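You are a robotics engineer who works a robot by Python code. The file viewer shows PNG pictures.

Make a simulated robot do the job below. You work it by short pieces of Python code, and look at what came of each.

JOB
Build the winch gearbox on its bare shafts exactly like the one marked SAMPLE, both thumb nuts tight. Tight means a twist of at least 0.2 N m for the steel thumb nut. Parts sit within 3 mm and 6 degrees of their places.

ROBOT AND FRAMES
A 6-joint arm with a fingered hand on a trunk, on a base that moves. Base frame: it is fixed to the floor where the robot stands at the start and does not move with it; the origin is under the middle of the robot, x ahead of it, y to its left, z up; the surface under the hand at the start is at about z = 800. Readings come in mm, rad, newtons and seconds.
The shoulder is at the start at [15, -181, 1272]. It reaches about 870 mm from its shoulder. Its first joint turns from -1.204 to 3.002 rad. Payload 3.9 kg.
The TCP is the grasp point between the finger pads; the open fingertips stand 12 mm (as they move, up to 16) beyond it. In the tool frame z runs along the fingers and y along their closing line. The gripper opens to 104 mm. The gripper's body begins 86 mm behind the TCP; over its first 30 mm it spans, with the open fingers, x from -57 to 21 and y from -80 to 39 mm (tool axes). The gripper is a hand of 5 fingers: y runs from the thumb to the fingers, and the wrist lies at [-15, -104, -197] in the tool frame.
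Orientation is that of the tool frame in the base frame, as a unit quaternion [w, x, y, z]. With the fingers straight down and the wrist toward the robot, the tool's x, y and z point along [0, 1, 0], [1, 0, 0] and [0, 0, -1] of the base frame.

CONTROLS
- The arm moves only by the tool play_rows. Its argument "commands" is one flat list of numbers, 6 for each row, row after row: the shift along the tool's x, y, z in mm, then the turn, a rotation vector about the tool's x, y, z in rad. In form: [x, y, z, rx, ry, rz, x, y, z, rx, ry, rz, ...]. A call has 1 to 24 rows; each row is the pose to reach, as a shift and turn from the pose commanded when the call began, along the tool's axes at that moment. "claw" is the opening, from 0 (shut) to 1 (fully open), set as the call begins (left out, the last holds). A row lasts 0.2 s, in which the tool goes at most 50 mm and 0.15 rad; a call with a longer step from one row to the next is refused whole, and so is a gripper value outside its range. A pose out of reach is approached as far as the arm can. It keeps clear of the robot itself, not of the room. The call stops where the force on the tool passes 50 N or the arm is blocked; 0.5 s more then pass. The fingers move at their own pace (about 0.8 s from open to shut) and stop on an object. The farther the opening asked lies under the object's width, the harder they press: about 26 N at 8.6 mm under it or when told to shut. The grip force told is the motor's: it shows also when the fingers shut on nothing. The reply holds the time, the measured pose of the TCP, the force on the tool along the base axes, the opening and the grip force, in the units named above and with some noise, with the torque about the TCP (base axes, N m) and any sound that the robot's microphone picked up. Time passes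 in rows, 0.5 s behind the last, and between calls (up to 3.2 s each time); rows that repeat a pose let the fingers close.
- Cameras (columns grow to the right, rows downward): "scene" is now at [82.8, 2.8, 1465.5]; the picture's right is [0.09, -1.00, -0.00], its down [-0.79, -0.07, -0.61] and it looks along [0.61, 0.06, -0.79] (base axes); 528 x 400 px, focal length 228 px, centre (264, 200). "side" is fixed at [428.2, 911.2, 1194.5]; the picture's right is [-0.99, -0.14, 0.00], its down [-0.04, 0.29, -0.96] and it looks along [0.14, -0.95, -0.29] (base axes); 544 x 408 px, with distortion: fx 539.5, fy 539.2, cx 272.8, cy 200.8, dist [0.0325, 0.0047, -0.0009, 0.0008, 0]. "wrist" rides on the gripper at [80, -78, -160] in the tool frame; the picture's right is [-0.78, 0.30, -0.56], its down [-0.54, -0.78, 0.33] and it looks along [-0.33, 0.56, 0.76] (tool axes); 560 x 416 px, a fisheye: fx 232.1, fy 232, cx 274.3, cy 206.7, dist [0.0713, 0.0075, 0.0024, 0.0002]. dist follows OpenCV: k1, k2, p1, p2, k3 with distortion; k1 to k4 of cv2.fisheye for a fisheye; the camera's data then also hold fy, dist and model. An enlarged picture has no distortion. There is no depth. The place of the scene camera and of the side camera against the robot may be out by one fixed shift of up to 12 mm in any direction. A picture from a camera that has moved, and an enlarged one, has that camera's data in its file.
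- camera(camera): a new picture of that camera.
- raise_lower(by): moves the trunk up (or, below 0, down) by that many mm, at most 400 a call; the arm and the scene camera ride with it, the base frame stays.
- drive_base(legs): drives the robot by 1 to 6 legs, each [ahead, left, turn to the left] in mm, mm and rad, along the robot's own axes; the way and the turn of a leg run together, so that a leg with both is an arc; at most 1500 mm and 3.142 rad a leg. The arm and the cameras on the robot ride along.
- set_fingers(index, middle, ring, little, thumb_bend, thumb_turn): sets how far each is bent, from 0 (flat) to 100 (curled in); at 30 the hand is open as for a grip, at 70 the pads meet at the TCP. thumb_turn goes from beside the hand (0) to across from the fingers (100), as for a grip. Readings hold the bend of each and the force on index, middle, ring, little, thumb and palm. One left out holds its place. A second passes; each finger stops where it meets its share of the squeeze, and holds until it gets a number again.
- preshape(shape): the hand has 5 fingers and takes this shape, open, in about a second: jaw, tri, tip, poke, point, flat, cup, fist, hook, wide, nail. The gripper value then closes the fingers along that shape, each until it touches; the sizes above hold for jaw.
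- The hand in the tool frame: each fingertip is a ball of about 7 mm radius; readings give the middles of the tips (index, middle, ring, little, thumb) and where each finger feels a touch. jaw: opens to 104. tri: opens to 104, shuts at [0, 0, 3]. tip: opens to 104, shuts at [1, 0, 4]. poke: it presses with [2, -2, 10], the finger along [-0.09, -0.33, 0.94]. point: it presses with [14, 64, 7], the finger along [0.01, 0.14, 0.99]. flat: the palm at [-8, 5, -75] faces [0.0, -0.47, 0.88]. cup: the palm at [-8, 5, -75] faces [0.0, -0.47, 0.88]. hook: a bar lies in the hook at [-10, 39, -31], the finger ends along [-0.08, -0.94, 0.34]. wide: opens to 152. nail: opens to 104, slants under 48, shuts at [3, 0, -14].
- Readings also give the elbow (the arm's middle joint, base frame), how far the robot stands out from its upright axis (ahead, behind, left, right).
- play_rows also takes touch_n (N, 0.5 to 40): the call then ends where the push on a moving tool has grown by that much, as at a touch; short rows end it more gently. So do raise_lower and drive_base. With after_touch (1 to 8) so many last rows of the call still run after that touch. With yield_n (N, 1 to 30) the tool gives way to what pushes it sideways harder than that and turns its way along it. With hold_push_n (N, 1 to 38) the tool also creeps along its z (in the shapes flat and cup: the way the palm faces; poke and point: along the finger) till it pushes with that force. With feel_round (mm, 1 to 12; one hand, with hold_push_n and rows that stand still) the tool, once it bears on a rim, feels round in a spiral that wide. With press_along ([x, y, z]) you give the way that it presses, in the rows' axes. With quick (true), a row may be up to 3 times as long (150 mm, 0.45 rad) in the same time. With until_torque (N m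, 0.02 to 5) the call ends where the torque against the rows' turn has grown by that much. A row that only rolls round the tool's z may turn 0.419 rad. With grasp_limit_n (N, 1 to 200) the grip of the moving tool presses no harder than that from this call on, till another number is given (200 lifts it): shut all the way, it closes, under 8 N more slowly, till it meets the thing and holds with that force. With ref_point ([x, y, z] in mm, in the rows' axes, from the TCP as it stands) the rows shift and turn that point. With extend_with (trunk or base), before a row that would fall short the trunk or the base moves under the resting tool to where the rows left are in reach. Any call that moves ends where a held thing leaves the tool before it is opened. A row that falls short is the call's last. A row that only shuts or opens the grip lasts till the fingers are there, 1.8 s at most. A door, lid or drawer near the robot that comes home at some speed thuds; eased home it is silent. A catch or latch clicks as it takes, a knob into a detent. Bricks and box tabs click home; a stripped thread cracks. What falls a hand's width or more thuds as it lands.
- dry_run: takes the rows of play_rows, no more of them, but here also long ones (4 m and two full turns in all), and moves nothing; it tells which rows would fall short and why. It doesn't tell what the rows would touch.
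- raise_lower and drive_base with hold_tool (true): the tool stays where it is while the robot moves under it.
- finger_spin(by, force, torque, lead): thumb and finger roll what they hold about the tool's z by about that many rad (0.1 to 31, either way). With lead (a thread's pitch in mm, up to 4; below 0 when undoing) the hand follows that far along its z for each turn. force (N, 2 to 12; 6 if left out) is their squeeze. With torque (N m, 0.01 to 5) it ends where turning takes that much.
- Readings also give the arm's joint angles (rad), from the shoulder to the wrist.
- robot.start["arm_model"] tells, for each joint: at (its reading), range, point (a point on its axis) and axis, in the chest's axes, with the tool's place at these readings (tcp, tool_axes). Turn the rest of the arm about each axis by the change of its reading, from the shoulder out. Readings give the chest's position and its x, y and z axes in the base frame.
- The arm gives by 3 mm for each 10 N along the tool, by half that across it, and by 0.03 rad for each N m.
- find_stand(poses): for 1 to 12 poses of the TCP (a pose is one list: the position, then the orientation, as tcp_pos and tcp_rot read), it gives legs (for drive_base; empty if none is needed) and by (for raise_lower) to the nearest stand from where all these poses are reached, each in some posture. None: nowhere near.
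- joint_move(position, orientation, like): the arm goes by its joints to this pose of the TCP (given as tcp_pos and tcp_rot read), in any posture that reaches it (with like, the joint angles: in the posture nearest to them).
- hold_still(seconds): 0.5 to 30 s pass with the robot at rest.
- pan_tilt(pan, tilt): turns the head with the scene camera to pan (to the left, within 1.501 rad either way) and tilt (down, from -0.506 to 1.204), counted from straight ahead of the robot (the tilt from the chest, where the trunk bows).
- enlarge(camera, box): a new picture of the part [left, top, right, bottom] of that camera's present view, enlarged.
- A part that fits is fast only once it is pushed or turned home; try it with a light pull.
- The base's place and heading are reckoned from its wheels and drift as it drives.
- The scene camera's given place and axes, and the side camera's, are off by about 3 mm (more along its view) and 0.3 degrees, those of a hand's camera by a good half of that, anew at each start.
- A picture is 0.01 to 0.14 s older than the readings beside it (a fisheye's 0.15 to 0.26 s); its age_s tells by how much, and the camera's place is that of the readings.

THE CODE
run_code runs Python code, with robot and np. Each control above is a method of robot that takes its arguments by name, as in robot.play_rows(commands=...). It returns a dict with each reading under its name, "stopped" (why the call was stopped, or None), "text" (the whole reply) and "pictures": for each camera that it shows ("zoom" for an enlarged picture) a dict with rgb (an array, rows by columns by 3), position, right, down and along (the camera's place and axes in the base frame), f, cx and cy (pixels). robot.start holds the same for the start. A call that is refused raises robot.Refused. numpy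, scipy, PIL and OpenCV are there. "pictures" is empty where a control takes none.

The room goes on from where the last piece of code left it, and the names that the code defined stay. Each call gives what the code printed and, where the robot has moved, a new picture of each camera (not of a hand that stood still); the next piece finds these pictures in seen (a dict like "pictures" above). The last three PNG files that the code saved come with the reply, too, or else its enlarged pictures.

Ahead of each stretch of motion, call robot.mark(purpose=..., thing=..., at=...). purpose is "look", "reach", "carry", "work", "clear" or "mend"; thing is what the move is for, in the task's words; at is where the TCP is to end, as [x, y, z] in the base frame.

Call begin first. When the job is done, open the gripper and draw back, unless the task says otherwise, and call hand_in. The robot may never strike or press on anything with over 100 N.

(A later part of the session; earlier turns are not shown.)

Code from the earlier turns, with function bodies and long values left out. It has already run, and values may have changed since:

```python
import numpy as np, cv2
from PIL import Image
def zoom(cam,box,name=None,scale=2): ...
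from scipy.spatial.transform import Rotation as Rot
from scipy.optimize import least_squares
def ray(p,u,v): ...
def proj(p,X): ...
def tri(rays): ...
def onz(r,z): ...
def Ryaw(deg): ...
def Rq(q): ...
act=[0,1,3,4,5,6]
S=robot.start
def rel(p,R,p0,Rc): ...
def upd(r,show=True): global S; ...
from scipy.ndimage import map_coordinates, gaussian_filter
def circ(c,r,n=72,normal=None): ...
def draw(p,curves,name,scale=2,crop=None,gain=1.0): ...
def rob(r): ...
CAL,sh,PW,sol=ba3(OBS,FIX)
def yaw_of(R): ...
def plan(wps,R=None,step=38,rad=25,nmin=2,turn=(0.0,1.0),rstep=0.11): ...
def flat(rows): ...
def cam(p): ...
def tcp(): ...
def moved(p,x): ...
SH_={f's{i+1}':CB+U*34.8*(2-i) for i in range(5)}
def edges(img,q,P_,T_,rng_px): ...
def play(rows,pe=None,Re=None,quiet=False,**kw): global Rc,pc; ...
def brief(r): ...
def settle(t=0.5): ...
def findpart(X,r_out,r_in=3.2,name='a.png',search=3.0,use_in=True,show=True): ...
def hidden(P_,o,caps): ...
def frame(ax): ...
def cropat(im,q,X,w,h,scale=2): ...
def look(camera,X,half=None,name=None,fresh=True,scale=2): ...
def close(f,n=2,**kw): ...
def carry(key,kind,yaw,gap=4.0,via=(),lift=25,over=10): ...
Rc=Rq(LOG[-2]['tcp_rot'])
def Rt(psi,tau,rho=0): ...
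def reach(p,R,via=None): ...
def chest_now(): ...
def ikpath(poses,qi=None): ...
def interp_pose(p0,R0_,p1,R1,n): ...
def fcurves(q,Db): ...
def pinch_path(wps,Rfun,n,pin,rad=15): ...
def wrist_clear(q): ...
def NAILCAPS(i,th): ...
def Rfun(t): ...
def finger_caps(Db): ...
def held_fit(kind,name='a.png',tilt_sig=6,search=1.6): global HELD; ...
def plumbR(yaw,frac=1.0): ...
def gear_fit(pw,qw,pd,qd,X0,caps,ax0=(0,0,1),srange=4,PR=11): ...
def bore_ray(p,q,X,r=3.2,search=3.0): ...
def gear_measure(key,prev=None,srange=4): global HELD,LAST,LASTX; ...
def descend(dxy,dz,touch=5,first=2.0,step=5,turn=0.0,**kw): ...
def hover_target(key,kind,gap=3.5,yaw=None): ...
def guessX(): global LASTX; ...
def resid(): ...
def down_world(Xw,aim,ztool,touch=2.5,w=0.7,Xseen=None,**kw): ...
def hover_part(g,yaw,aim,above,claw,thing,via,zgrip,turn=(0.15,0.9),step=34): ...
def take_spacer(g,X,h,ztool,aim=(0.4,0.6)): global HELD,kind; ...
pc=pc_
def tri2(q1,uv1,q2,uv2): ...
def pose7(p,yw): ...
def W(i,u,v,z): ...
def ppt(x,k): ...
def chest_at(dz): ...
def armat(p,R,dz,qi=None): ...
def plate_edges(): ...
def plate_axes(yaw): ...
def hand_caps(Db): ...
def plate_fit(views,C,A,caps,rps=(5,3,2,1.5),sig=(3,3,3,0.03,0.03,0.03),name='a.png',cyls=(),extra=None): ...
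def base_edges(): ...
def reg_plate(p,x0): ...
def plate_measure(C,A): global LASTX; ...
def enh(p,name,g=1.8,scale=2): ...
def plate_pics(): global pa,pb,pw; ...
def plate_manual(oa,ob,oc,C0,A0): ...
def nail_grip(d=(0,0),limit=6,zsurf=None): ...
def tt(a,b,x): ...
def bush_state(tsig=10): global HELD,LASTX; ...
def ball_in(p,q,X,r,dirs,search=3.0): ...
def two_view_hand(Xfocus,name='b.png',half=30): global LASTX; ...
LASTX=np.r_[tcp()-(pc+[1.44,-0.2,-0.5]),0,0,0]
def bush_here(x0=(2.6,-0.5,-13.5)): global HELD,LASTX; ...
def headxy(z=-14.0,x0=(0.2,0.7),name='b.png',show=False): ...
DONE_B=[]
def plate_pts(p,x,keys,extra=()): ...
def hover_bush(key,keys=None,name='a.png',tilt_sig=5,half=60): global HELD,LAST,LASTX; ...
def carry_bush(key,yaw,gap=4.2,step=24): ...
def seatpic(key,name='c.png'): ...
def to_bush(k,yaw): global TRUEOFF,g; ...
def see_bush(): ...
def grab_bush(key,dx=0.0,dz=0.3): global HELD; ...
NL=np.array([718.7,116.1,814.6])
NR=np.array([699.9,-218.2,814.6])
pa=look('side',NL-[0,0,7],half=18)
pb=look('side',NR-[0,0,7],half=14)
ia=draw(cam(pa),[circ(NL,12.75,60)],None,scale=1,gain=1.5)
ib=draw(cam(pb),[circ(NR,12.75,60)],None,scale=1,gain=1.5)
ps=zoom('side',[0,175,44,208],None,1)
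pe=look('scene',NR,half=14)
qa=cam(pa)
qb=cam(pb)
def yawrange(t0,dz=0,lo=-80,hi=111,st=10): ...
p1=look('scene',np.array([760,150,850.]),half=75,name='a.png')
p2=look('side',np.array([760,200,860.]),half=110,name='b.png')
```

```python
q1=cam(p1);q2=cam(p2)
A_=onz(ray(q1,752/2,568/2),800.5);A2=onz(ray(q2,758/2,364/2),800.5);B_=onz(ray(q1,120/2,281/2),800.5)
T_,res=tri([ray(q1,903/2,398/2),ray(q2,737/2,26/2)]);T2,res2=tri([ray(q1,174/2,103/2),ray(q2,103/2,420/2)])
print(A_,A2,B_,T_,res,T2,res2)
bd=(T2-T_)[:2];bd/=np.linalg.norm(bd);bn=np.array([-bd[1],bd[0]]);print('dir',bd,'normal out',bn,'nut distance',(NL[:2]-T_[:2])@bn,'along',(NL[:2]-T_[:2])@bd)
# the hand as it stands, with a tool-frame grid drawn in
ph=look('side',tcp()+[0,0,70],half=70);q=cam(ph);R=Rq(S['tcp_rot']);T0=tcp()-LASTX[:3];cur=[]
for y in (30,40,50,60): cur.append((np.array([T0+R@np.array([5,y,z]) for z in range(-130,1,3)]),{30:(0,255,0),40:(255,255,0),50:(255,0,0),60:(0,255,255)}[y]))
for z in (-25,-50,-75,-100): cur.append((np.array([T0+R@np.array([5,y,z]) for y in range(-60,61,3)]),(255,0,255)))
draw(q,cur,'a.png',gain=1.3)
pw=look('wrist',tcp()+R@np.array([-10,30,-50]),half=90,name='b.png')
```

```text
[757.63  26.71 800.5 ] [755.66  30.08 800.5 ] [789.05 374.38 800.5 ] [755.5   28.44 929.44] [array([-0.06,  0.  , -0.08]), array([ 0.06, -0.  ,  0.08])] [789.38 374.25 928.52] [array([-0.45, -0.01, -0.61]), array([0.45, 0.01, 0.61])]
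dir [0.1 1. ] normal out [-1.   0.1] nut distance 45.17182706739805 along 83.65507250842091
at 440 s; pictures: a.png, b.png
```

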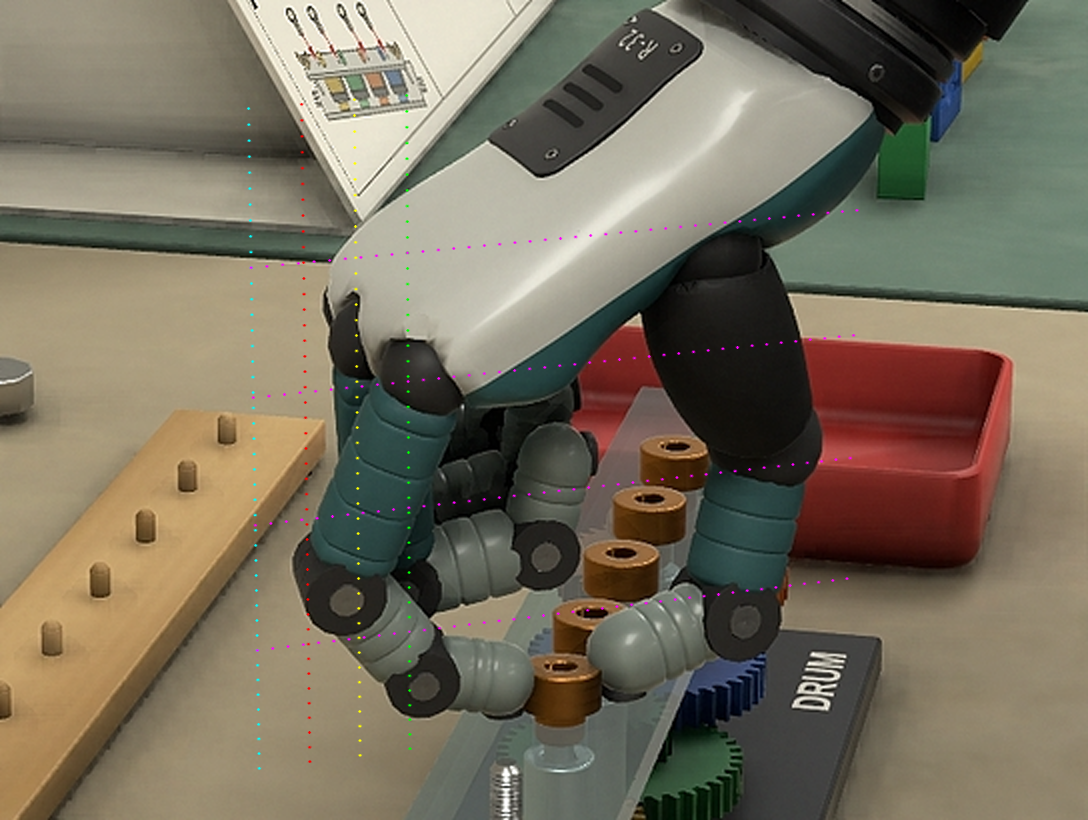

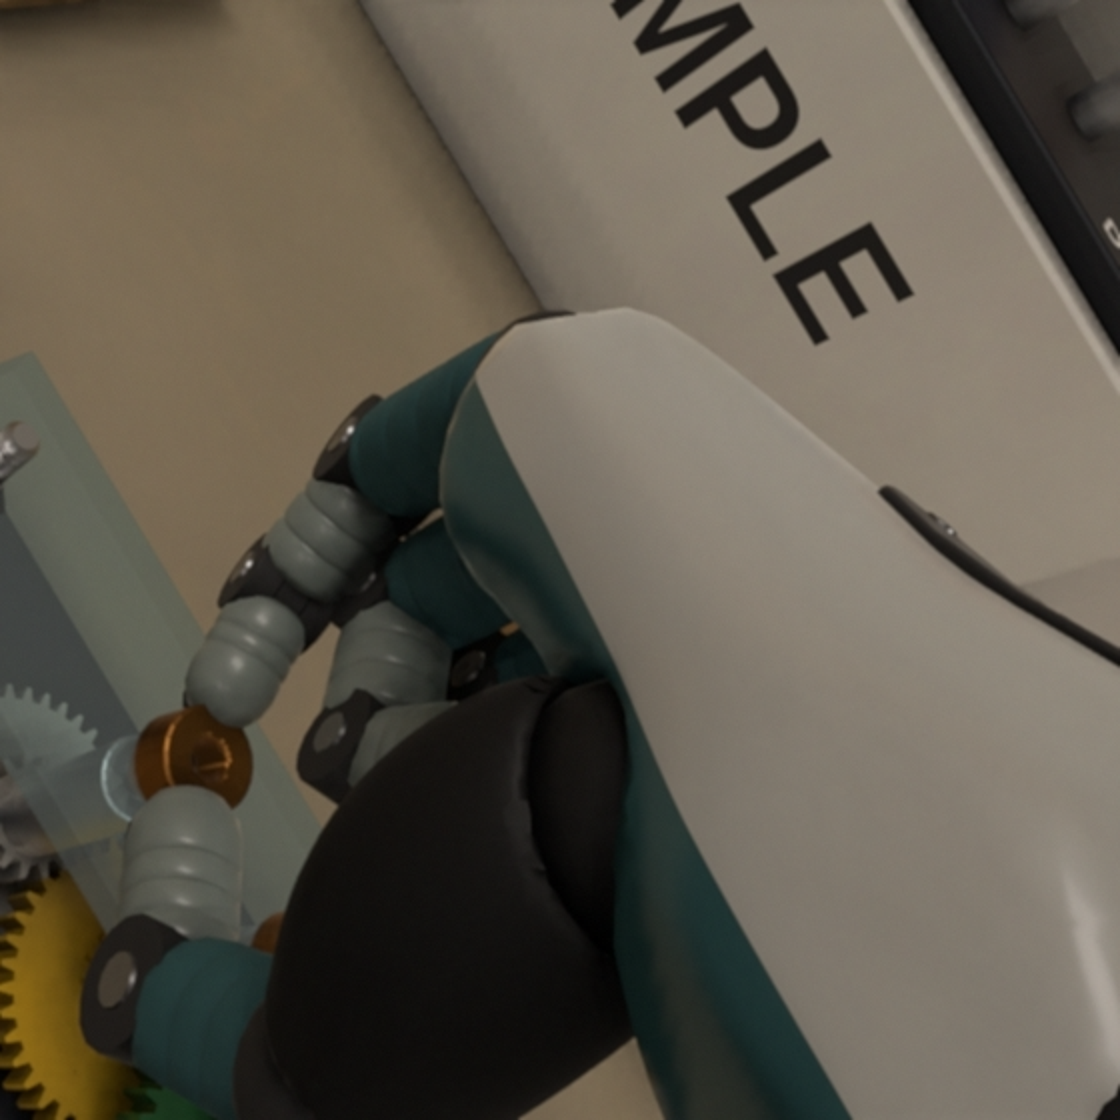

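```python
DONE_B.append('s1')
qe=cam(pe)
NRt,res=tri([ray(qb,828-544,135),ray(qe,319,231)]);print(NRt,res)
NR=np.array([NRt[0],NRt[1],814.6])
robot.mark(purpose='clear',thing='bronze bushing',at=[float(pc[0]+22),float(pc[1]-12),915.0])
rows,pe_,Re_=plan([[pc[0],pc[1],pc[2]+20],[pc[0]+22,pc[1]-12,915]],step=30,rad=15)
r=play([[0,0,0,0,0,0]]*2+rows,claw=0.21)
seatpic('s1')
robot.mark(purpose='reach',thing='steel thumb nut',at=[float(NR[0]),float(NR[1]),813.0])
r=robot.preshape(shape='tip');upd(r,False);brief(r);print(S['fingertips'])
for yw in (-17,19):
    R=Ryaw(yw);print(yw,reach(NR-[0,0,2],R,via=(np.array([640,-60,900.]),Ryaw(0))))
```

```text
[ 700.33 -219.53  813.61] [array([ 0.42, -0.05,  0.45]), array([-0.42,  0.05, -0.45])]
t 442.2 | pos [523.4, 140.9, 914.0] cmd [522.75 143.   915.  ] | F [0.4, 0.0, 0.4] | w 22.0 gf 0.1 ff [0.1, 0.0, 0.0, 0.1, 0.0, 0.0] | tips [1.8, 19.4, -13.8] [3.5, -18.8, -15.0]
t 443.1 | pos [523.5, 140.8, 913.7] cmd [522.75 143.   915.  ] | F [0.3, 0.6, 0.6] | w 97.5 gf 0.0 ff [0.0, 0.0, 0.0, 0.0, 0.0, 0.1] | tips [-0.1, 58.0, 3.2] [2.4, -56.9, 2.0]
[[-0.1, 58.0, 3.2], [-8.2, -3.5, -47.1], [-25.3, -7.3, -56.0], [-35.9, -8.6, -61.1], [2.4, -56.9, 2.0]]
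-17 ok
19 row 2: the arm is stretched; short by 8.0 mm and 0.017 rad; the last p
at 443 s; pictures: scene, wrist, side, c.png
```

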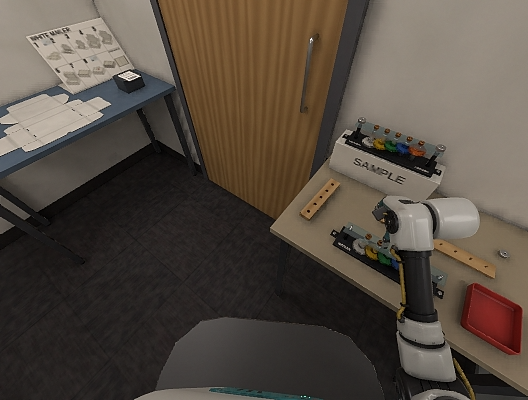

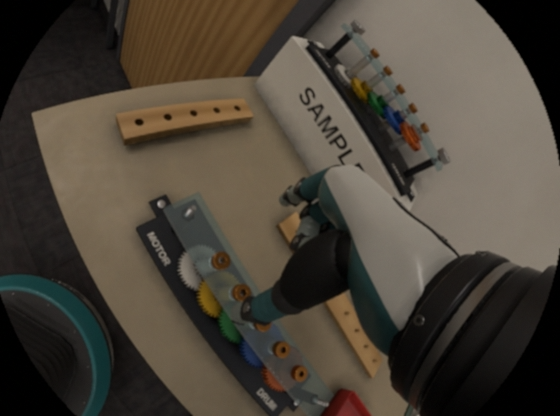

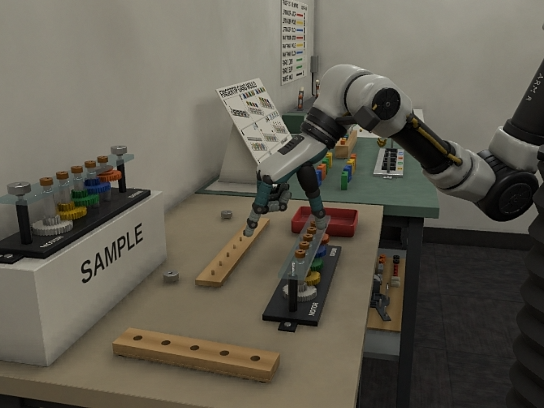

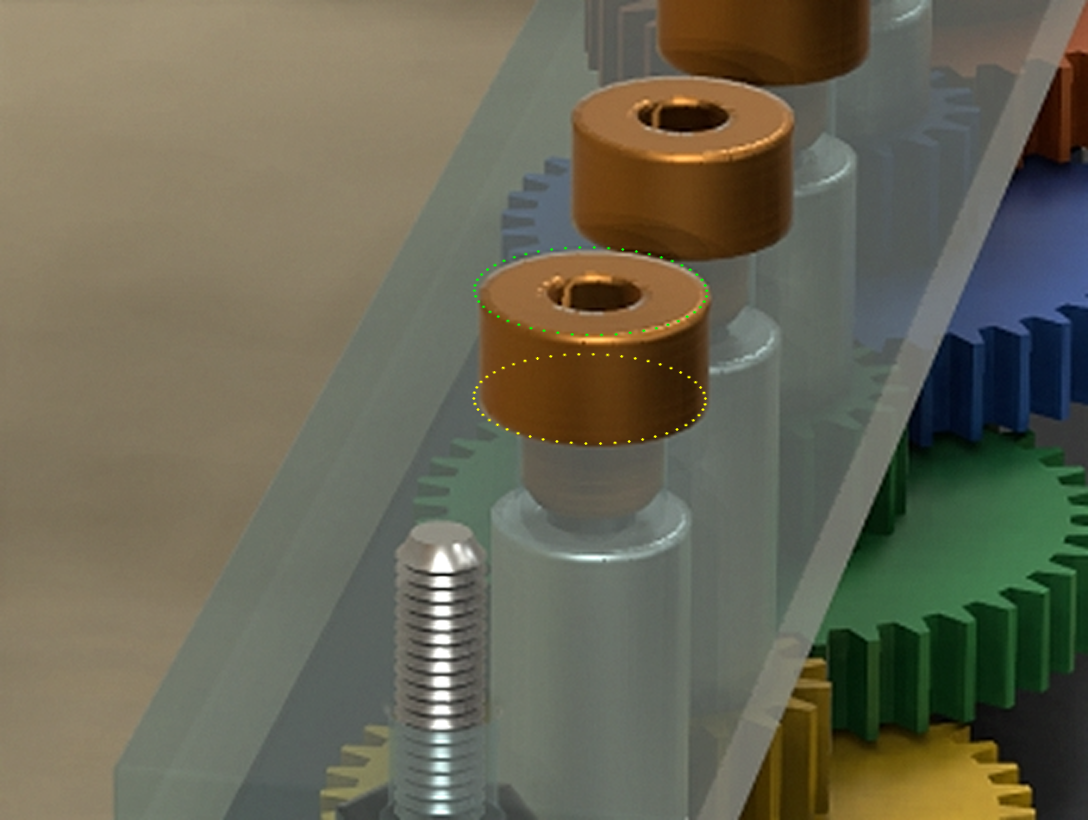

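```python
TRUEOFF=np.array([1.4,0.0,-0.8])
kind=('nut',);NUT_R=12.7;NUT_K=10.0;NUT_B=5.5;NUT_HOLE=3.0
g=NR.copy()
r=hover_part(g,-17,(1.3,0),19.0,0.365,'steel thumb nut',[[590,30,912],[680,-175,875]],-1,step=40,turn=(0.05,0.85))
print(S['fingertips'],LASTX)
def two_view_tip(Xfocus,name='a.png',half=28):
    global LASTX
    R=Rq(S['tcp_rot']);F=np.array(S['fingertips']);ti=F[0].copy();th=F[4].copy()
    pw=look('wrist',Xfocus+LASTX[:3],half=55);pd=look('side',Xfocus,half);qd=cam(pd);qw=moved(pw,LASTX);T0=tcp()-LASTX[:3];rw=[];rd=[];cw=[];cd=[]
    for tpt,rr,sg in ((ti,6.7,-1),(th,7.9,1)):
        dd=sg*R[:,1]*0.8+R[:,2]*0.6
        a,pa_,s1_=ball_in(pw,qw,T0+R@tpt,rr,dd,2.6);b,pb_,s2_=ball_in(pd,qd,T0+R@tpt,rr,dd,3.4)
        rw.append(proj(qw,a));rd.append(proj(qd,b));cw.append((pa_,(255,0,255)));cd.append((pb_,(255,0,255)))
    def f(x,raw=False):
        o=[];out=[]
        for a,b,tpt in zip(rw,rd,(ti,th)):
            Xx,res=tri([ray(moved(pw,np.r_[x,0,0,0]),*np.ravel(a)),ray(qd,*np.ravel(b))]);tl=R.T@(Xx+x-tcp());o+= [res[0],[(tl[2]-tpt[2])*0.7]];out.append(tl)
        return out if raw else np.concatenate([np.ravel(v) for v in o]+[(x-LASTX[:3])/6])
    x=least_squares(f,LASTX[:3]).x;print('balls in tool',f(x,True),'true-cmd',tcp()-x-pc,'res',np.abs(f(x)[:8]).max().round(2))
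    Image.fromarray(np.hstack([draw(qw,cw,None,scale=1,gain=1.3),cv2.resize(draw(qd,cd,None,scale=1,gain=1.3),(743,560))])).save(name)
    LASTX=np.r_[x,0,0,0]
two_view_tip(tcp()-[0,0,10])
X=findpart(g+LASTX[:3],None,r_in=3.2,name='b.png');print('world by sight',X-LASTX[:3],'map',g)
```

```text
t 447.2 | pos [699.4, -221.9, 835.2] cmd [ 698.55 -220.78  834.4 ] | F [-0.2, -0.4, -0.5] | w 35.2 gf 0.1 ff [0.0, 0.0, 0.1, 0.1, 0.0, 0.0] | tips [0.2, 26.3, 4.7] [0.5, -27.1, 3.1]
[[0.2, 26.3, 4.7], [-8.2, -3.5, -47.1], [-24.9, -7.1, -54.4], [-36.9, -10.1, -61.4], [0.5, -27.1, 3.1]] [-0.05 -0.92  1.9   0.    0.    0.  ]
balls in tool [array([ 0.28, 25.96,  4.82]), array([ -0.42, -25.82,   3.05])] true-cmd [1.86 0.05 0.53] res 0.47
part [ 699.36 -218.94  815.17] in tool [ 2.47 -1.38 20.32] score 2.91
world by sight [ 699.87 -217.97  814.6 ] map [ 700.33 -219.53  814.6 ]
at 448 s; pictures: scene, wrist, side, a.png, b.png
```

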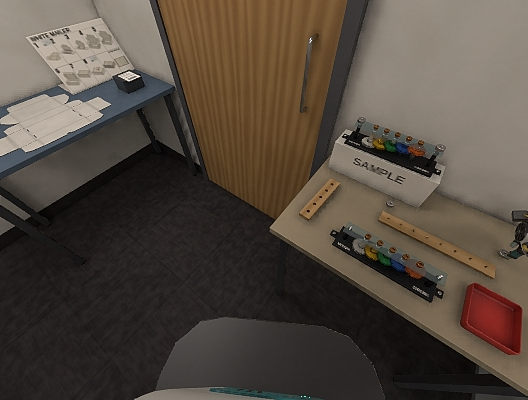

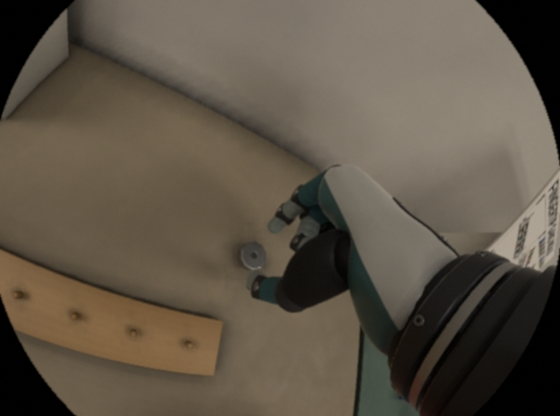

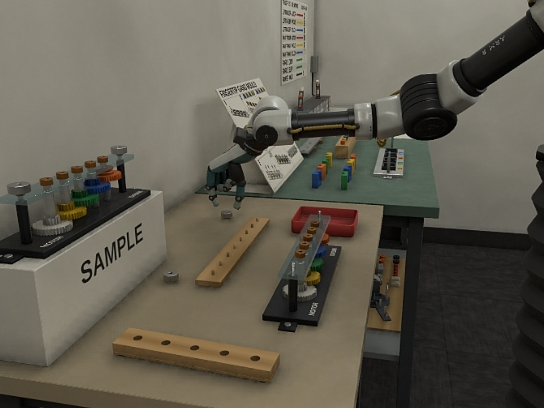

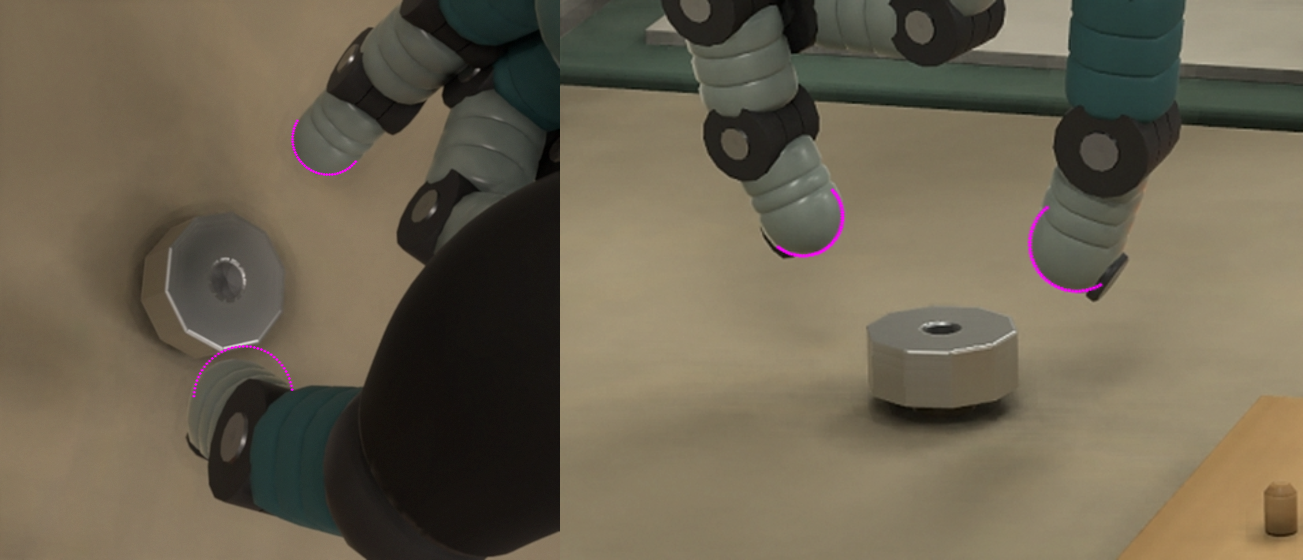

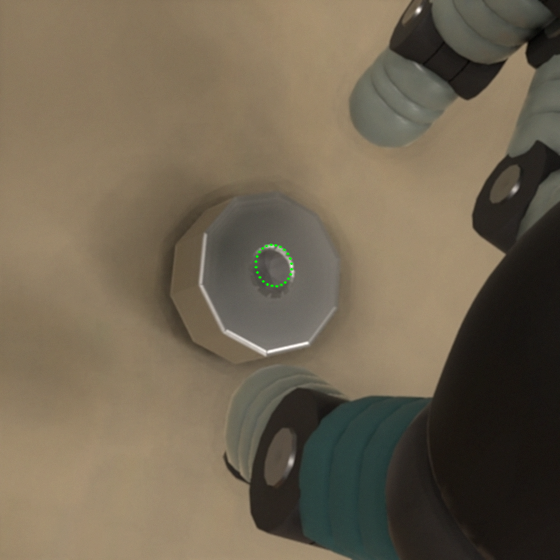

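```python
def nut_edges(o,ph,boss=False):
    """local points and tangents; o = camera in the nut's axes (top at 0), ph = a corner's angle"""
    an=ph+np.arange(11)*np.pi/5;C=np.stack([np.cos(an),np.sin(an),0*an],1);P_=[];T_=[];vis=[]
    for i in range(10):
        n=(C[i]+C[i+1]);n/=np.linalg.norm(n);vis.append((o-n*12.36)@n>0)
    for i in range(10):
        t=C[i+1]-C[i];t/=np.linalg.norm(t)
        for s in np.linspace(0.12,0.88,7):
            c=C[i]*(1-s)+C[i+1]*s
            P_.append(c*12.88-[0,0,0.12]);T_.append(t)
            if vis[i]: P_.append(c*12.9-[0,0,9.88]);T_.append(t)
        if vis[i]!=vis[i-1]:
            for z in np.linspace(1,9,10): P_.append(C[i]*12.97-[0,0,z]);T_.append([0,0,1.])
        elif vis[i]:
            for z in np.linspace(1.5,8.5,4): P_.append(C[i]*12.97-[0,0,z]);T_.append([0,0,1.])
    return np.array(P_),np.array(T_)
def fit_nut(views,X0,ax0,ph0,caps,tilt_sig=3,search=2.0,phs=np.radians(np.arange(-18,18,3)),slide_sig=0.5):
    A0=frame(ax0);ims=[]
    for p,q in views:
        img=gaussian_filter(np.sqrt(p['rgb'].astype(float)+4)*16,(0.7,0.7,0));ims.append((img,q,np.gradient(img,axis=1),np.gradient(img,axis=0)))
    def model(q,X,A,ph):
        Pl,Tl=nut_edges(A.T@(q['position']-X),ph);k=~hidden(X+Pl@A.T,q['position'],caps);return Pl[k],Tl[k]
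    best=None
    for dph in phs:
        tot=0;sh=[]
        for img,q,gx,gy in ims:
            Pl,Tl=model(q,X0,A0,ph0+dph);uv,nm,s,gm=edges(img,q,X0+Pl@A0.T,Tl@A0.T,1);k=q['f']/((X0-q['position'])@q['along']);n=int(search*k)+1
            D=np.array([(a,b) for a in range(-n,n+1) for b in range(-n,n+1)]);ui=np.clip((uv[None]+D[:,None]).astype(int),0,[img.shape[1]-1,img.shape[0]-1])
            gg=np.linalg.norm(gx[ui[...,1],ui[...,0]]*nm[None,:,:1]+gy[ui[...,1],ui[...,0]]*nm[None,:,1:],axis=2);sc=np.sqrt(np.minimum(gg,9)).mean(1)-0.01*np.hypot(*D.T)/k
            j=sc.argmax();tot+=sc[j];sh.append(D[j])
        if best is None or tot>best[0]: best=(tot,dph,sh)
    ph0=ph0+best[1];shifts=best[2]
    o=views[0][1]['position'];d=X0-o;hh=np.cross(np.cross(d,[0,0,1.]),d);hh/=np.linalg.norm(hh)
    def pose(x): return X0+x[:3],frame(np.array(ax0)/ax0[2]+[x[3],x[4],0])@Rot.from_rotvec([0,0,x[6]]).as_matrix()
    x=np.zeros(7)
    for it,rp in enumerate((3.5,2.5,1.5)):
        X,A=pose(x);tg_=[]
        for vi,(img,q,gx,gy) in enumerate(ims):
            q2=dict(q);Pl,Tl=model(q,X,A,ph0)
            if it==0: q2['cx']=q['cx']+shifts[vi][0];q2['cy']=q['cy']+shifts[vi][1]
            uv,nm,s,gm=edges(img,q2,X+Pl@A.T+(hh*x[5] if vi==0 else 0),Tl@A.T,rp)
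            j=gm[:,1:-1].argmax(1)+1;i=np.arange(len(j));a,b,c=gm[i,j-1],gm[i,j],gm[i,j+1]
            off=s[j]+0.25*np.clip(0.5*(a-c)/(a-2*b+c-1e-9),-1,1);w=np.clip(b/1.0,0,1)*(j>1)*(j<len(s)-2)
            tg_.append((Pl,uv+nm*off[:,None],nm,w))
        def f(x,raw=False):
            X,A=pose(x);out=[]
            for vi,((img,q,gx,gy),(Pl,t,nm,w)) in enumerate(zip(ims,tg_)):
                e=np.sum((proj(q,X+Pl@A.T+(hh*x[5] if vi==0 else 0))-t)*nm,1)
                out.append((np.abs(e)<0.8)&(w>0.4) if raw else 0.5*w*rob(e/0.6))
            return out if raw else np.concatenate(out+[x[:3]/3,x[3:5]/np.radians(tilt_sig),[x[5]/slide_sig,x[6]/0.1]])
        x=least_squares(f,x).x
    X,A=pose(x);inl=f(x,True);c0=A@np.array([np.cos(ph0),np.sin(ph0),0])
    return X,A[:,2],np.arctan2(c0[1],c0[0]),hh*x[5],[(X+t[0]@A.T+(hh*x[5] if vi==0 else 0),m) for vi,(t,m) in enumerate(zip(tg_,inl))]
def nut_see(Xg,ax,ph,name='b.png',tilt_sig=0.5,x=None,pw=None,half=24,search=2.2,extra=()):
    x=LASTX if x is None else x
    if pw is None: pw=look('wrist',Xg+x[:3]-[0,0,4])
    pd=look('side',Xg-[0,0,7],half=half);qw=moved(pw,x);qd=cam(pd)
    X,ax,ph,slide,pts=fit_nut([(pw,qw),(pd,qd)],Xg,np.array(ax,float),ph,finger_caps(x[:3]),tilt_sig=tilt_sig,search=search)
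    R=Rq(S['tcp_rot']);tl=R.T@(X+slide+x[:3]-tcp())
    print('nut',X,'slide',slide,'tilt',np.degrees(ax[:2]),'corner %.1f'%(np.degrees(ph)%36),'in tool',tl,'inl',[('%.2f/%d'%(m.mean(),len(m))) for _,m in pts])
    ims=[]
    for q,(P_,m),w_ in ((qw,pts[0],700),(qd,pts[1],700)):
        a=draw(q,[(P_[m],(0,255,0)),(P_[~m],(255,0,0)),(circ(X-14*ax,NUT_B,30,ax),(255,255,0))]+list(extra),None,gain=1.4);ims.append(cropat(a,q,X-ax*7,w_,700))
    Image.fromarray(np.hstack(ims)).save(name)
    return X,ax,ph,tl
print(frame(np.array([0,0,1.])))
Xn,axn,phn,tl=nut_see(np.array([700.0,-218.5,814.5]),[0,0,1],np.radians(1))
```

```text
[[1. 0. 0.]
 [0. 1. 0.]
 [0. 0. 1.]]
nut [ 700.46 -220.51  813.54] slide [-0.89  1.72 -1.17] tilt [-0.49  0.18] corner 2.0 in tool [ 1.6  -1.43 22.56] inl ['0.54/141', '0.69/141']
at 448 s; pictures: b.png
```

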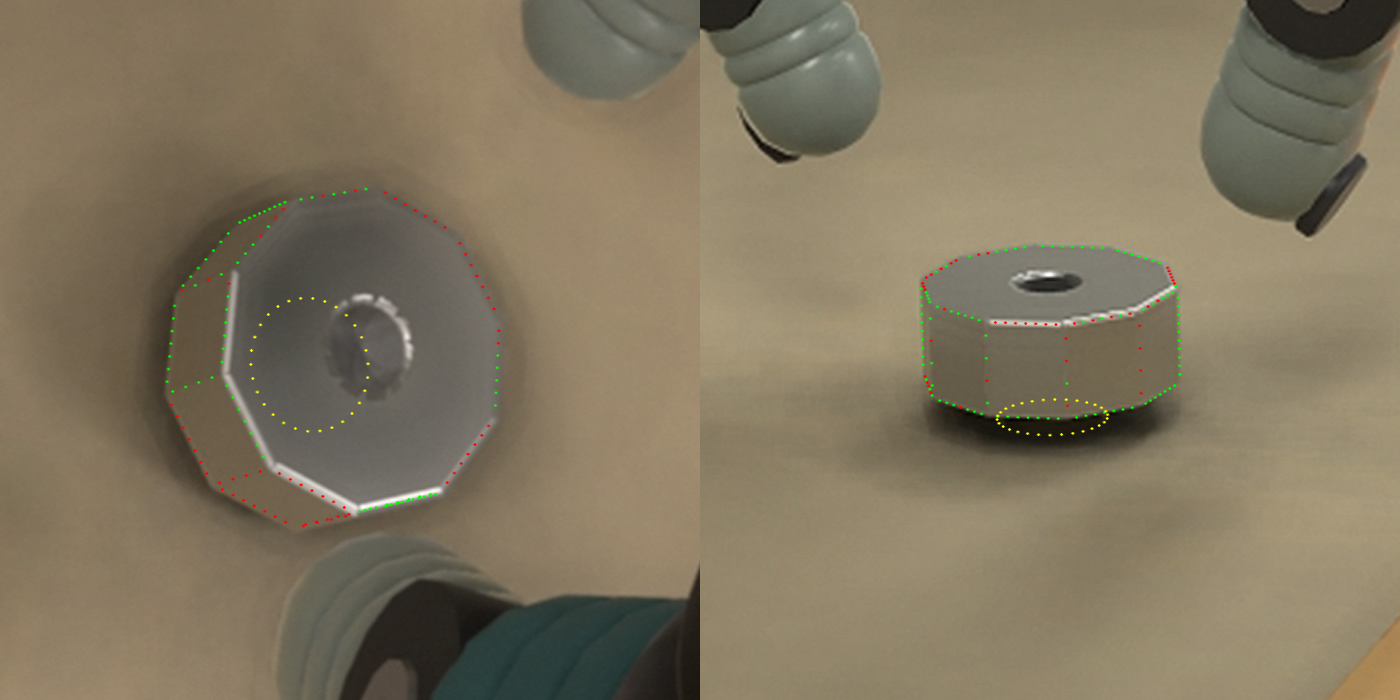

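```python
dw=Rc@np.array([1.7,-1.2,0])
r=descend(dw[:2],20.0,touch=2.5,first=2,step=4.5);settle();print(S['finger forces'],S['mean force'],S.get('touch'))
guessX();two_view_tip(tcp()-[0,0,2])
Xn,axn,phn,tl=nut_see(np.array([700.1,-217.9,814.5]),[0,0,1],np.radians(2))
```

```text
t 449.8 | pos [699.2, -220.9, 812.6] cmd [ 697.9 -218.8  814.4] | F [0.1, -0.5, 0.5] | w 35.2 gf 0.1 ff [0.0, 0.1, 0.0, 0.1, 0.1, 0.0] | tips [0.2, 26.3, 4.7] [0.5, -27.1, 3.1]
[0.0, 0.1, 0.0, 0.1, 0.0, 0.0] [-0.31, -0.22, -0.22] None
balls in tool [array([ 0.12, 25.12,  4.8 ]), array([  0.22, -27.77,   3.03])] true-cmd [ 2.55  0.22 -0.31] res 0.16
nut [ 699.8  -217.36  814.58] slide [ 0.06 -0.11  0.09] tilt [-0.36  0.26] corner 1.6 in tool [ 0.89 -0.89 -0.58] inl ['0.67/141', '0.70/141']
at 450 s; pictures: scene, wrist, side, a.png, b.png
```

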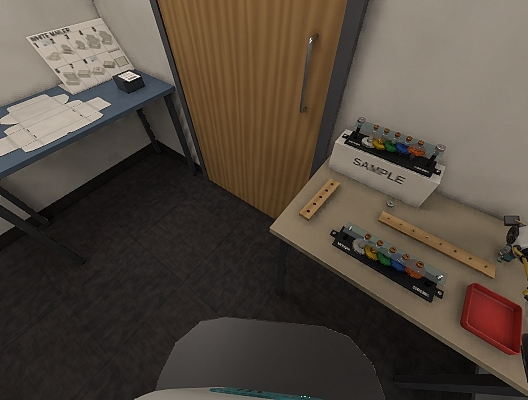

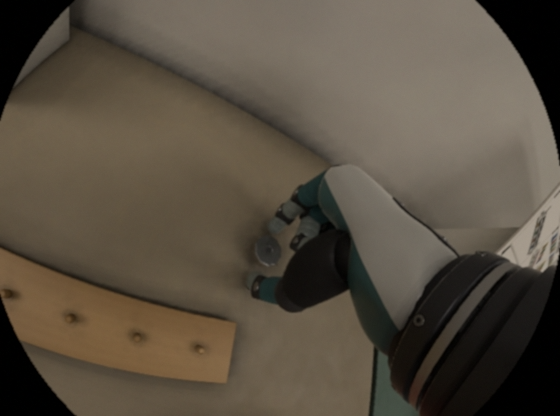

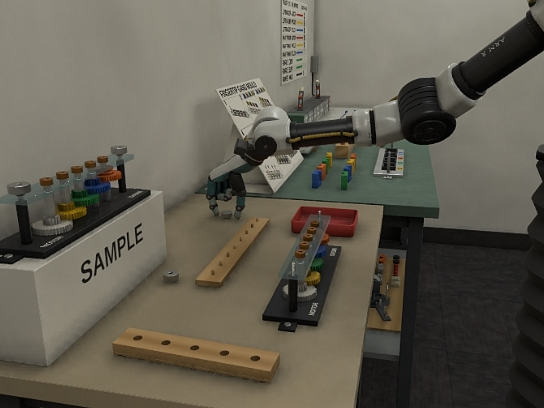

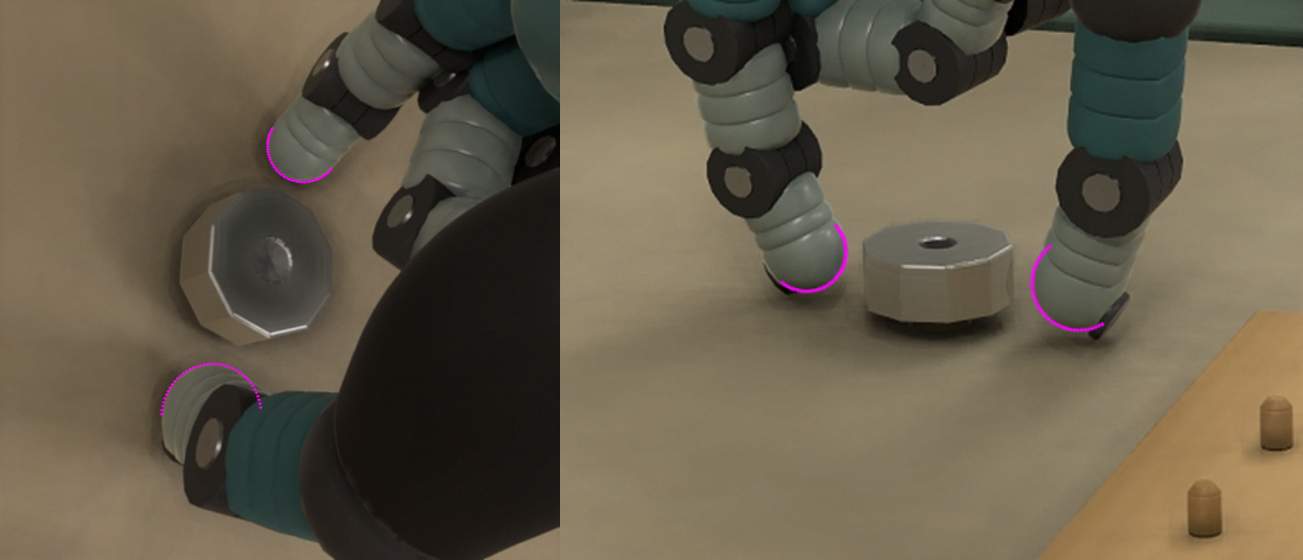

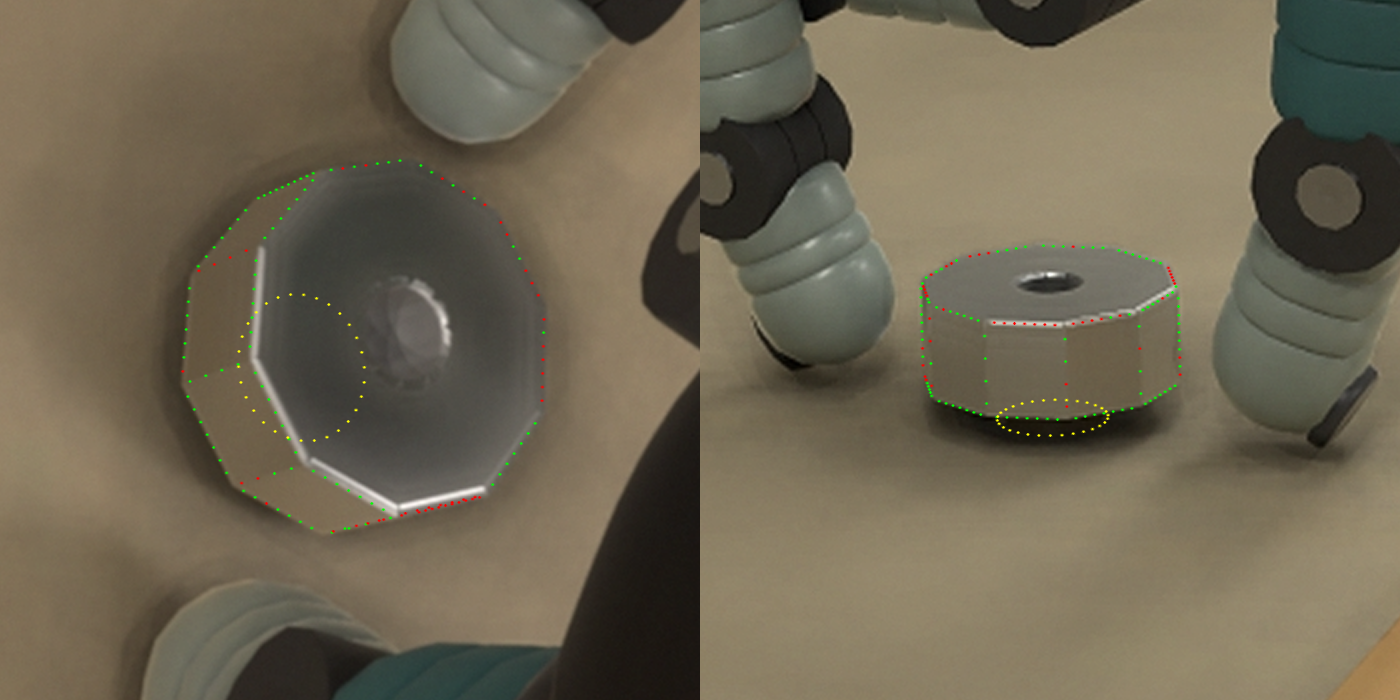

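```python
r=play([[0.4,0,0,0,0,0]]*3,claw=0,grasp_limit_n=7);settle();print(S['finger forces'],S.get('touch'),S['width'])
Xn,axn,phn,tl=nut_see(Xn,[0,0,1],phn,tilt_sig=3)
R=Ryaw(5)
for dz in (70,85):
    t=SH_['pD']+[0,0,18]-[0,0,dz]
    print(dz,robot.dry_run(commands=flat([rel(pc+[0,0,15],Rc,pc,Rc),rel(t+[40,-30,15],Ryaw(0),pc,Rc),rel(t,R,pc,Rc),rel(t-[0,0,18],R,pc,Rc),rel(t-[0,0,18],Ryaw(-50),pc,Rc),rel(t-[0,0,18],Ryaw(60),pc,Rc)]))['text'].split('\n')[0])
print(S['trunk travel left (down, up)'])
```

```text
t 452.1 | pos [698.9, -220.5, 812.4] cmd [ 698.02 -218.42  814.4 ] | F [-0.5, 0.7, 0.1] | w 21.4 gf 7.2 ff [6.2, 0.0, 0.1, 0.0, 6.4, 0.0] | tips [0.0, 15.9, 4.2] [0.1, -19.6, 2.5]
   > mean force: [0.09, -0.23, 0.07]
   > touch: [[1.1, 12.4, 4.2], -, -, -, [0.8, -14.3, 3.3]]
[6.2, 0.0, 0.0, 0.1, 6.3, 0.0] [[1.8, 12.9, 3.6], None, None, None, [1.1, -14.6, 2.7]] 21.4
nut [ 698.59 -215.73  814.78] slide [ 0.1  -0.2   0.15] tilt [-0.85  0.36] corner 2.5 in tool [ 1.89 -2.21 -1.25] inl ['0.75/99', '0.70/106']
70 would fall short: row 2 (row 2: the arm can't take that pose from this posture; short by 8.0 mm and 0.017 rad; another posture of the arm reaches the last pose; with extend_with the robot looks for a place from which the rows are in reach)
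85 every row is in reach
[-370.0, 88.0]
at 453 s; pictures: scene, wrist, side, b.png
```

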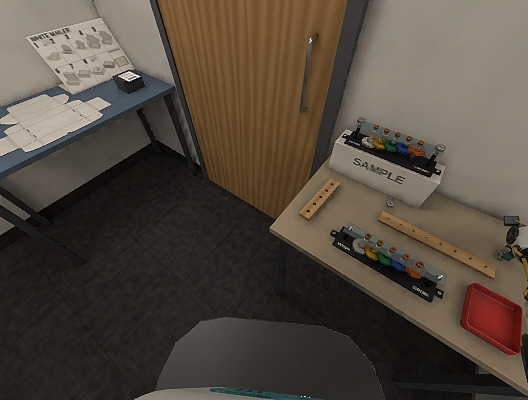

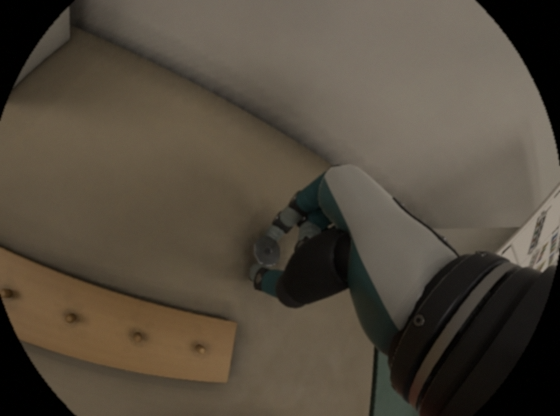

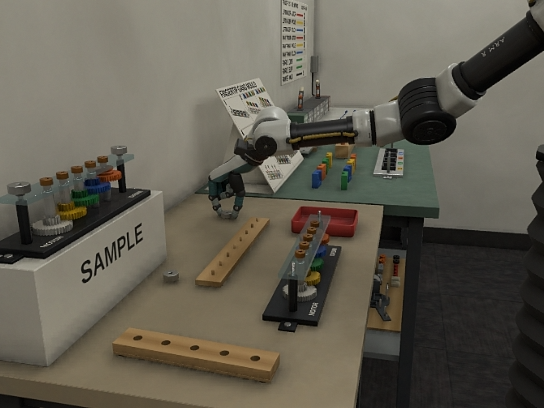

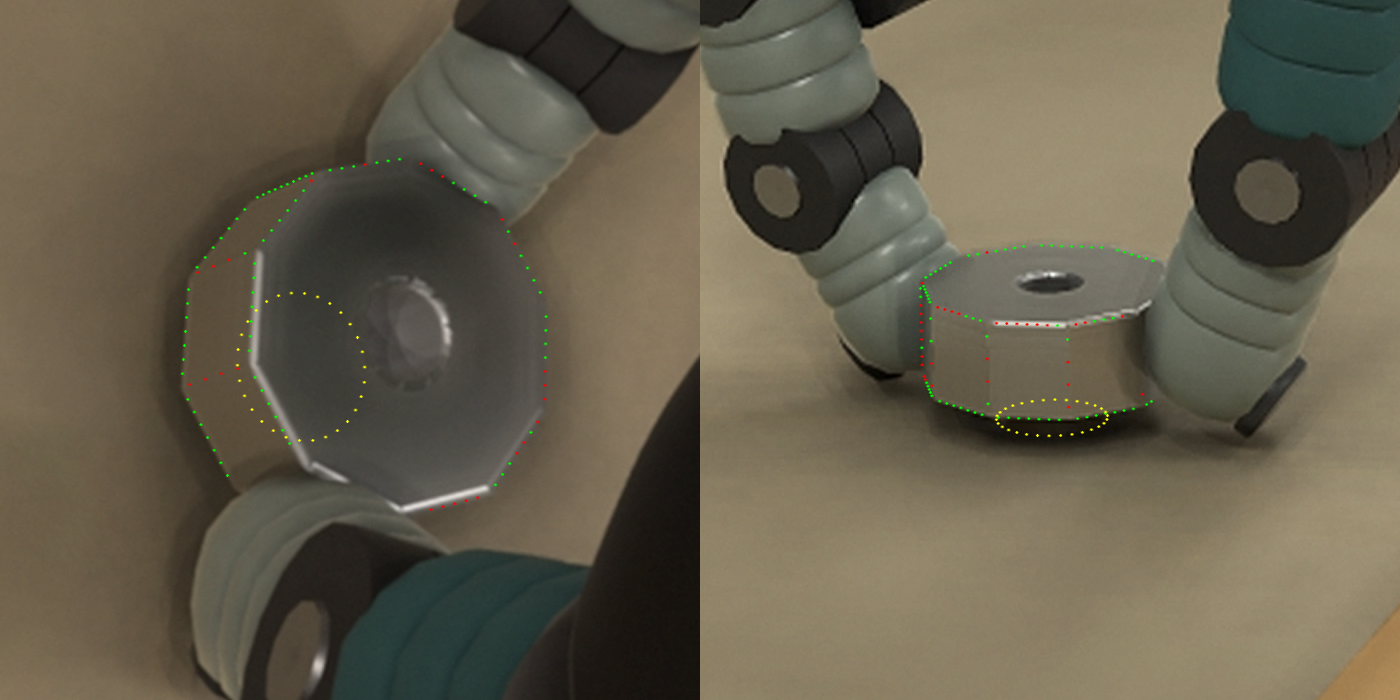

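```python
HELD=(np.array([1.5,-1.9,-0.8]),np.array([0,0,-1.]));NPH=phn-np.radians(yaw_of(Rc))
robot.mark(purpose='carry',thing='steel thumb nut',at=[float(SH_['pD'][0]),float(SH_['pD'][1]),897.0])
b4=tcp();c0=np.array(S['chest position'])
r=robot.raise_lower(by=85);upd(r,False);brief(r);print(tcp()-b4,np.array(S['chest position'])-c0,S['trunk travel left (down, up)'])
pc=pc+[0,0,85.0]
TRUEOFF=np.array([1.45,0.6,-0.6])
for yw in (-10,0,10):
    t=hover_target('pD',kind,gap=5,yaw=yw)
    wps=[[pc[0]-25,pc[1]+20,t[2]+10],[t[0]+45,t[1]-35,t[2]+10],[t[0],t[1],t[2]+7],t]
    rows,pe_,Re_=plan(wps,yw,step=32,rad=28,turn=(0.1,0.85))
    print(yw,t,len(rows),robot.dry_run(commands=flat(rows))['text'].split('\n')[0])
    P=[(pc+Rc@np.array(r_[:3]),Rc@Rot.from_rotvec(r_[3:]).as_matrix()) for r_ in rows]
    print(np.array([q[act] for q,ok in ikpath(P)])[[0,len(P)//3,2*len(P)//3,-1]])
```

```text
t 454.3 | pos [698.6, -220.4, 897.2] cmd [ 698.02 -218.42  814.4 ] | F [0.8, 0.0, 0.2] | w 19.7 gf 3.3 ff [3.8, 0.0, 0.0, 0.0, 3.8, 0.0] | tips [-0.5, 16.4, 4.1] [0.1, -19.6, 2.5]
   > touch: [[2.5, 11.9, 3.7], -, -, -, [1.2, -13.5, 3.2]]
[-0.4  0.1 84.8] [-4.5 -2.6 86.2] [-455.0, 3.0]
-10 [481.96 -35.83 903.9 ] 12 every row is in reach
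[[ 0.34  0.79  0.94  0.49 -0.84  0.42]
 [-0.17  0.92  1.58  0.42 -0.95  0.91]
 [-0.45  0.89  1.97  0.2  -1.06  1.15]
 [-0.47  0.74  2.05  0.08 -1.13  1.1 ]]
0 [482.25 -35.52 903.9 ] 12 every row is in reach
[[ 0.34  0.79  0.94  0.49 -0.84  0.42]
 [-0.19  0.95  1.58  0.47 -0.9   0.84]
 [-0.53  1.01  1.97  0.27 -0.89  1.09]
 [-0.54  0.86  2.05  0.16 -0.97  1.04]]
10 [482.49 -35.17 903.9 ] 12 every row is in reach
[[ 0.34  0.79  0.94  0.49 -0.84  0.42]
 [-0.21  0.97  1.58  0.53 -0.85  0.76]
 [-0.61  1.13  1.94  0.34 -0.7   1.03]
 [-0.62  0.99  2.04  0.24 -0.8   0.99]]
at 454 s; pictures: scene, wrist, side
```

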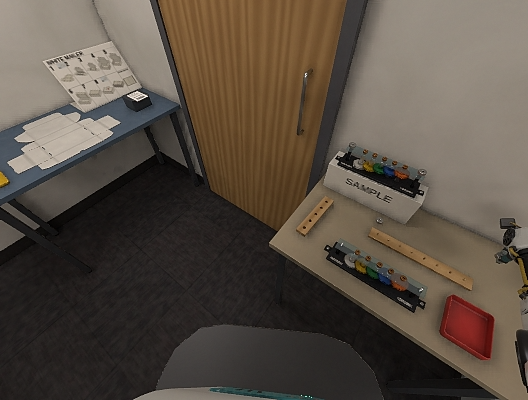

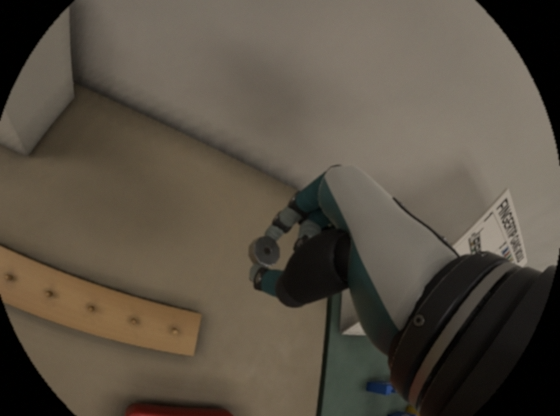

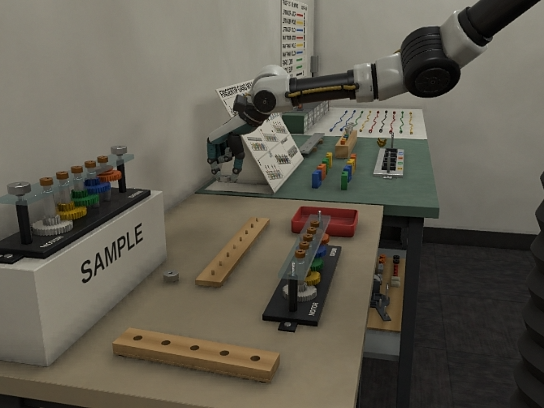

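```python
LASTX=np.r_[tcp()-(pc+np.array([2.55,0.22,-0.31])),0,0,0]
two_view_tip(tcp()-[0,0,2])
R=Rq(S['tcp_rot']);Xn,axn,phn,tl=nut_see(tcp()-LASTX[:3]+R@np.array([3.5,-1.9,-0.8]),[0,0,1],phn,tilt_sig=6,search=3)
print(S['finger forces'],S['touch'])
```

```text
balls in tool [array([ 0.32, 17.16,  4.75]), array([  0.17, -21.58,   2.1 ])] true-cmd [ 3.05  1.31 -1.68] res 1.04
nut [ 697.99 -211.89  899.54] slide [ 0.85 -1.64  1.25] tilt [0.54 0.15] corner 6.0 in tool [ 2.77 -3.17 -3.08] inl ['0.48/99', '0.51/103']
[3.8, 0.0, 0.0, 0.0, 3.8, 0.0] [[2.5, 11.9, 3.7], None, None, None, [1.2, -13.5, 3.2]]
at 454 s; pictures: a.png, b.png
```

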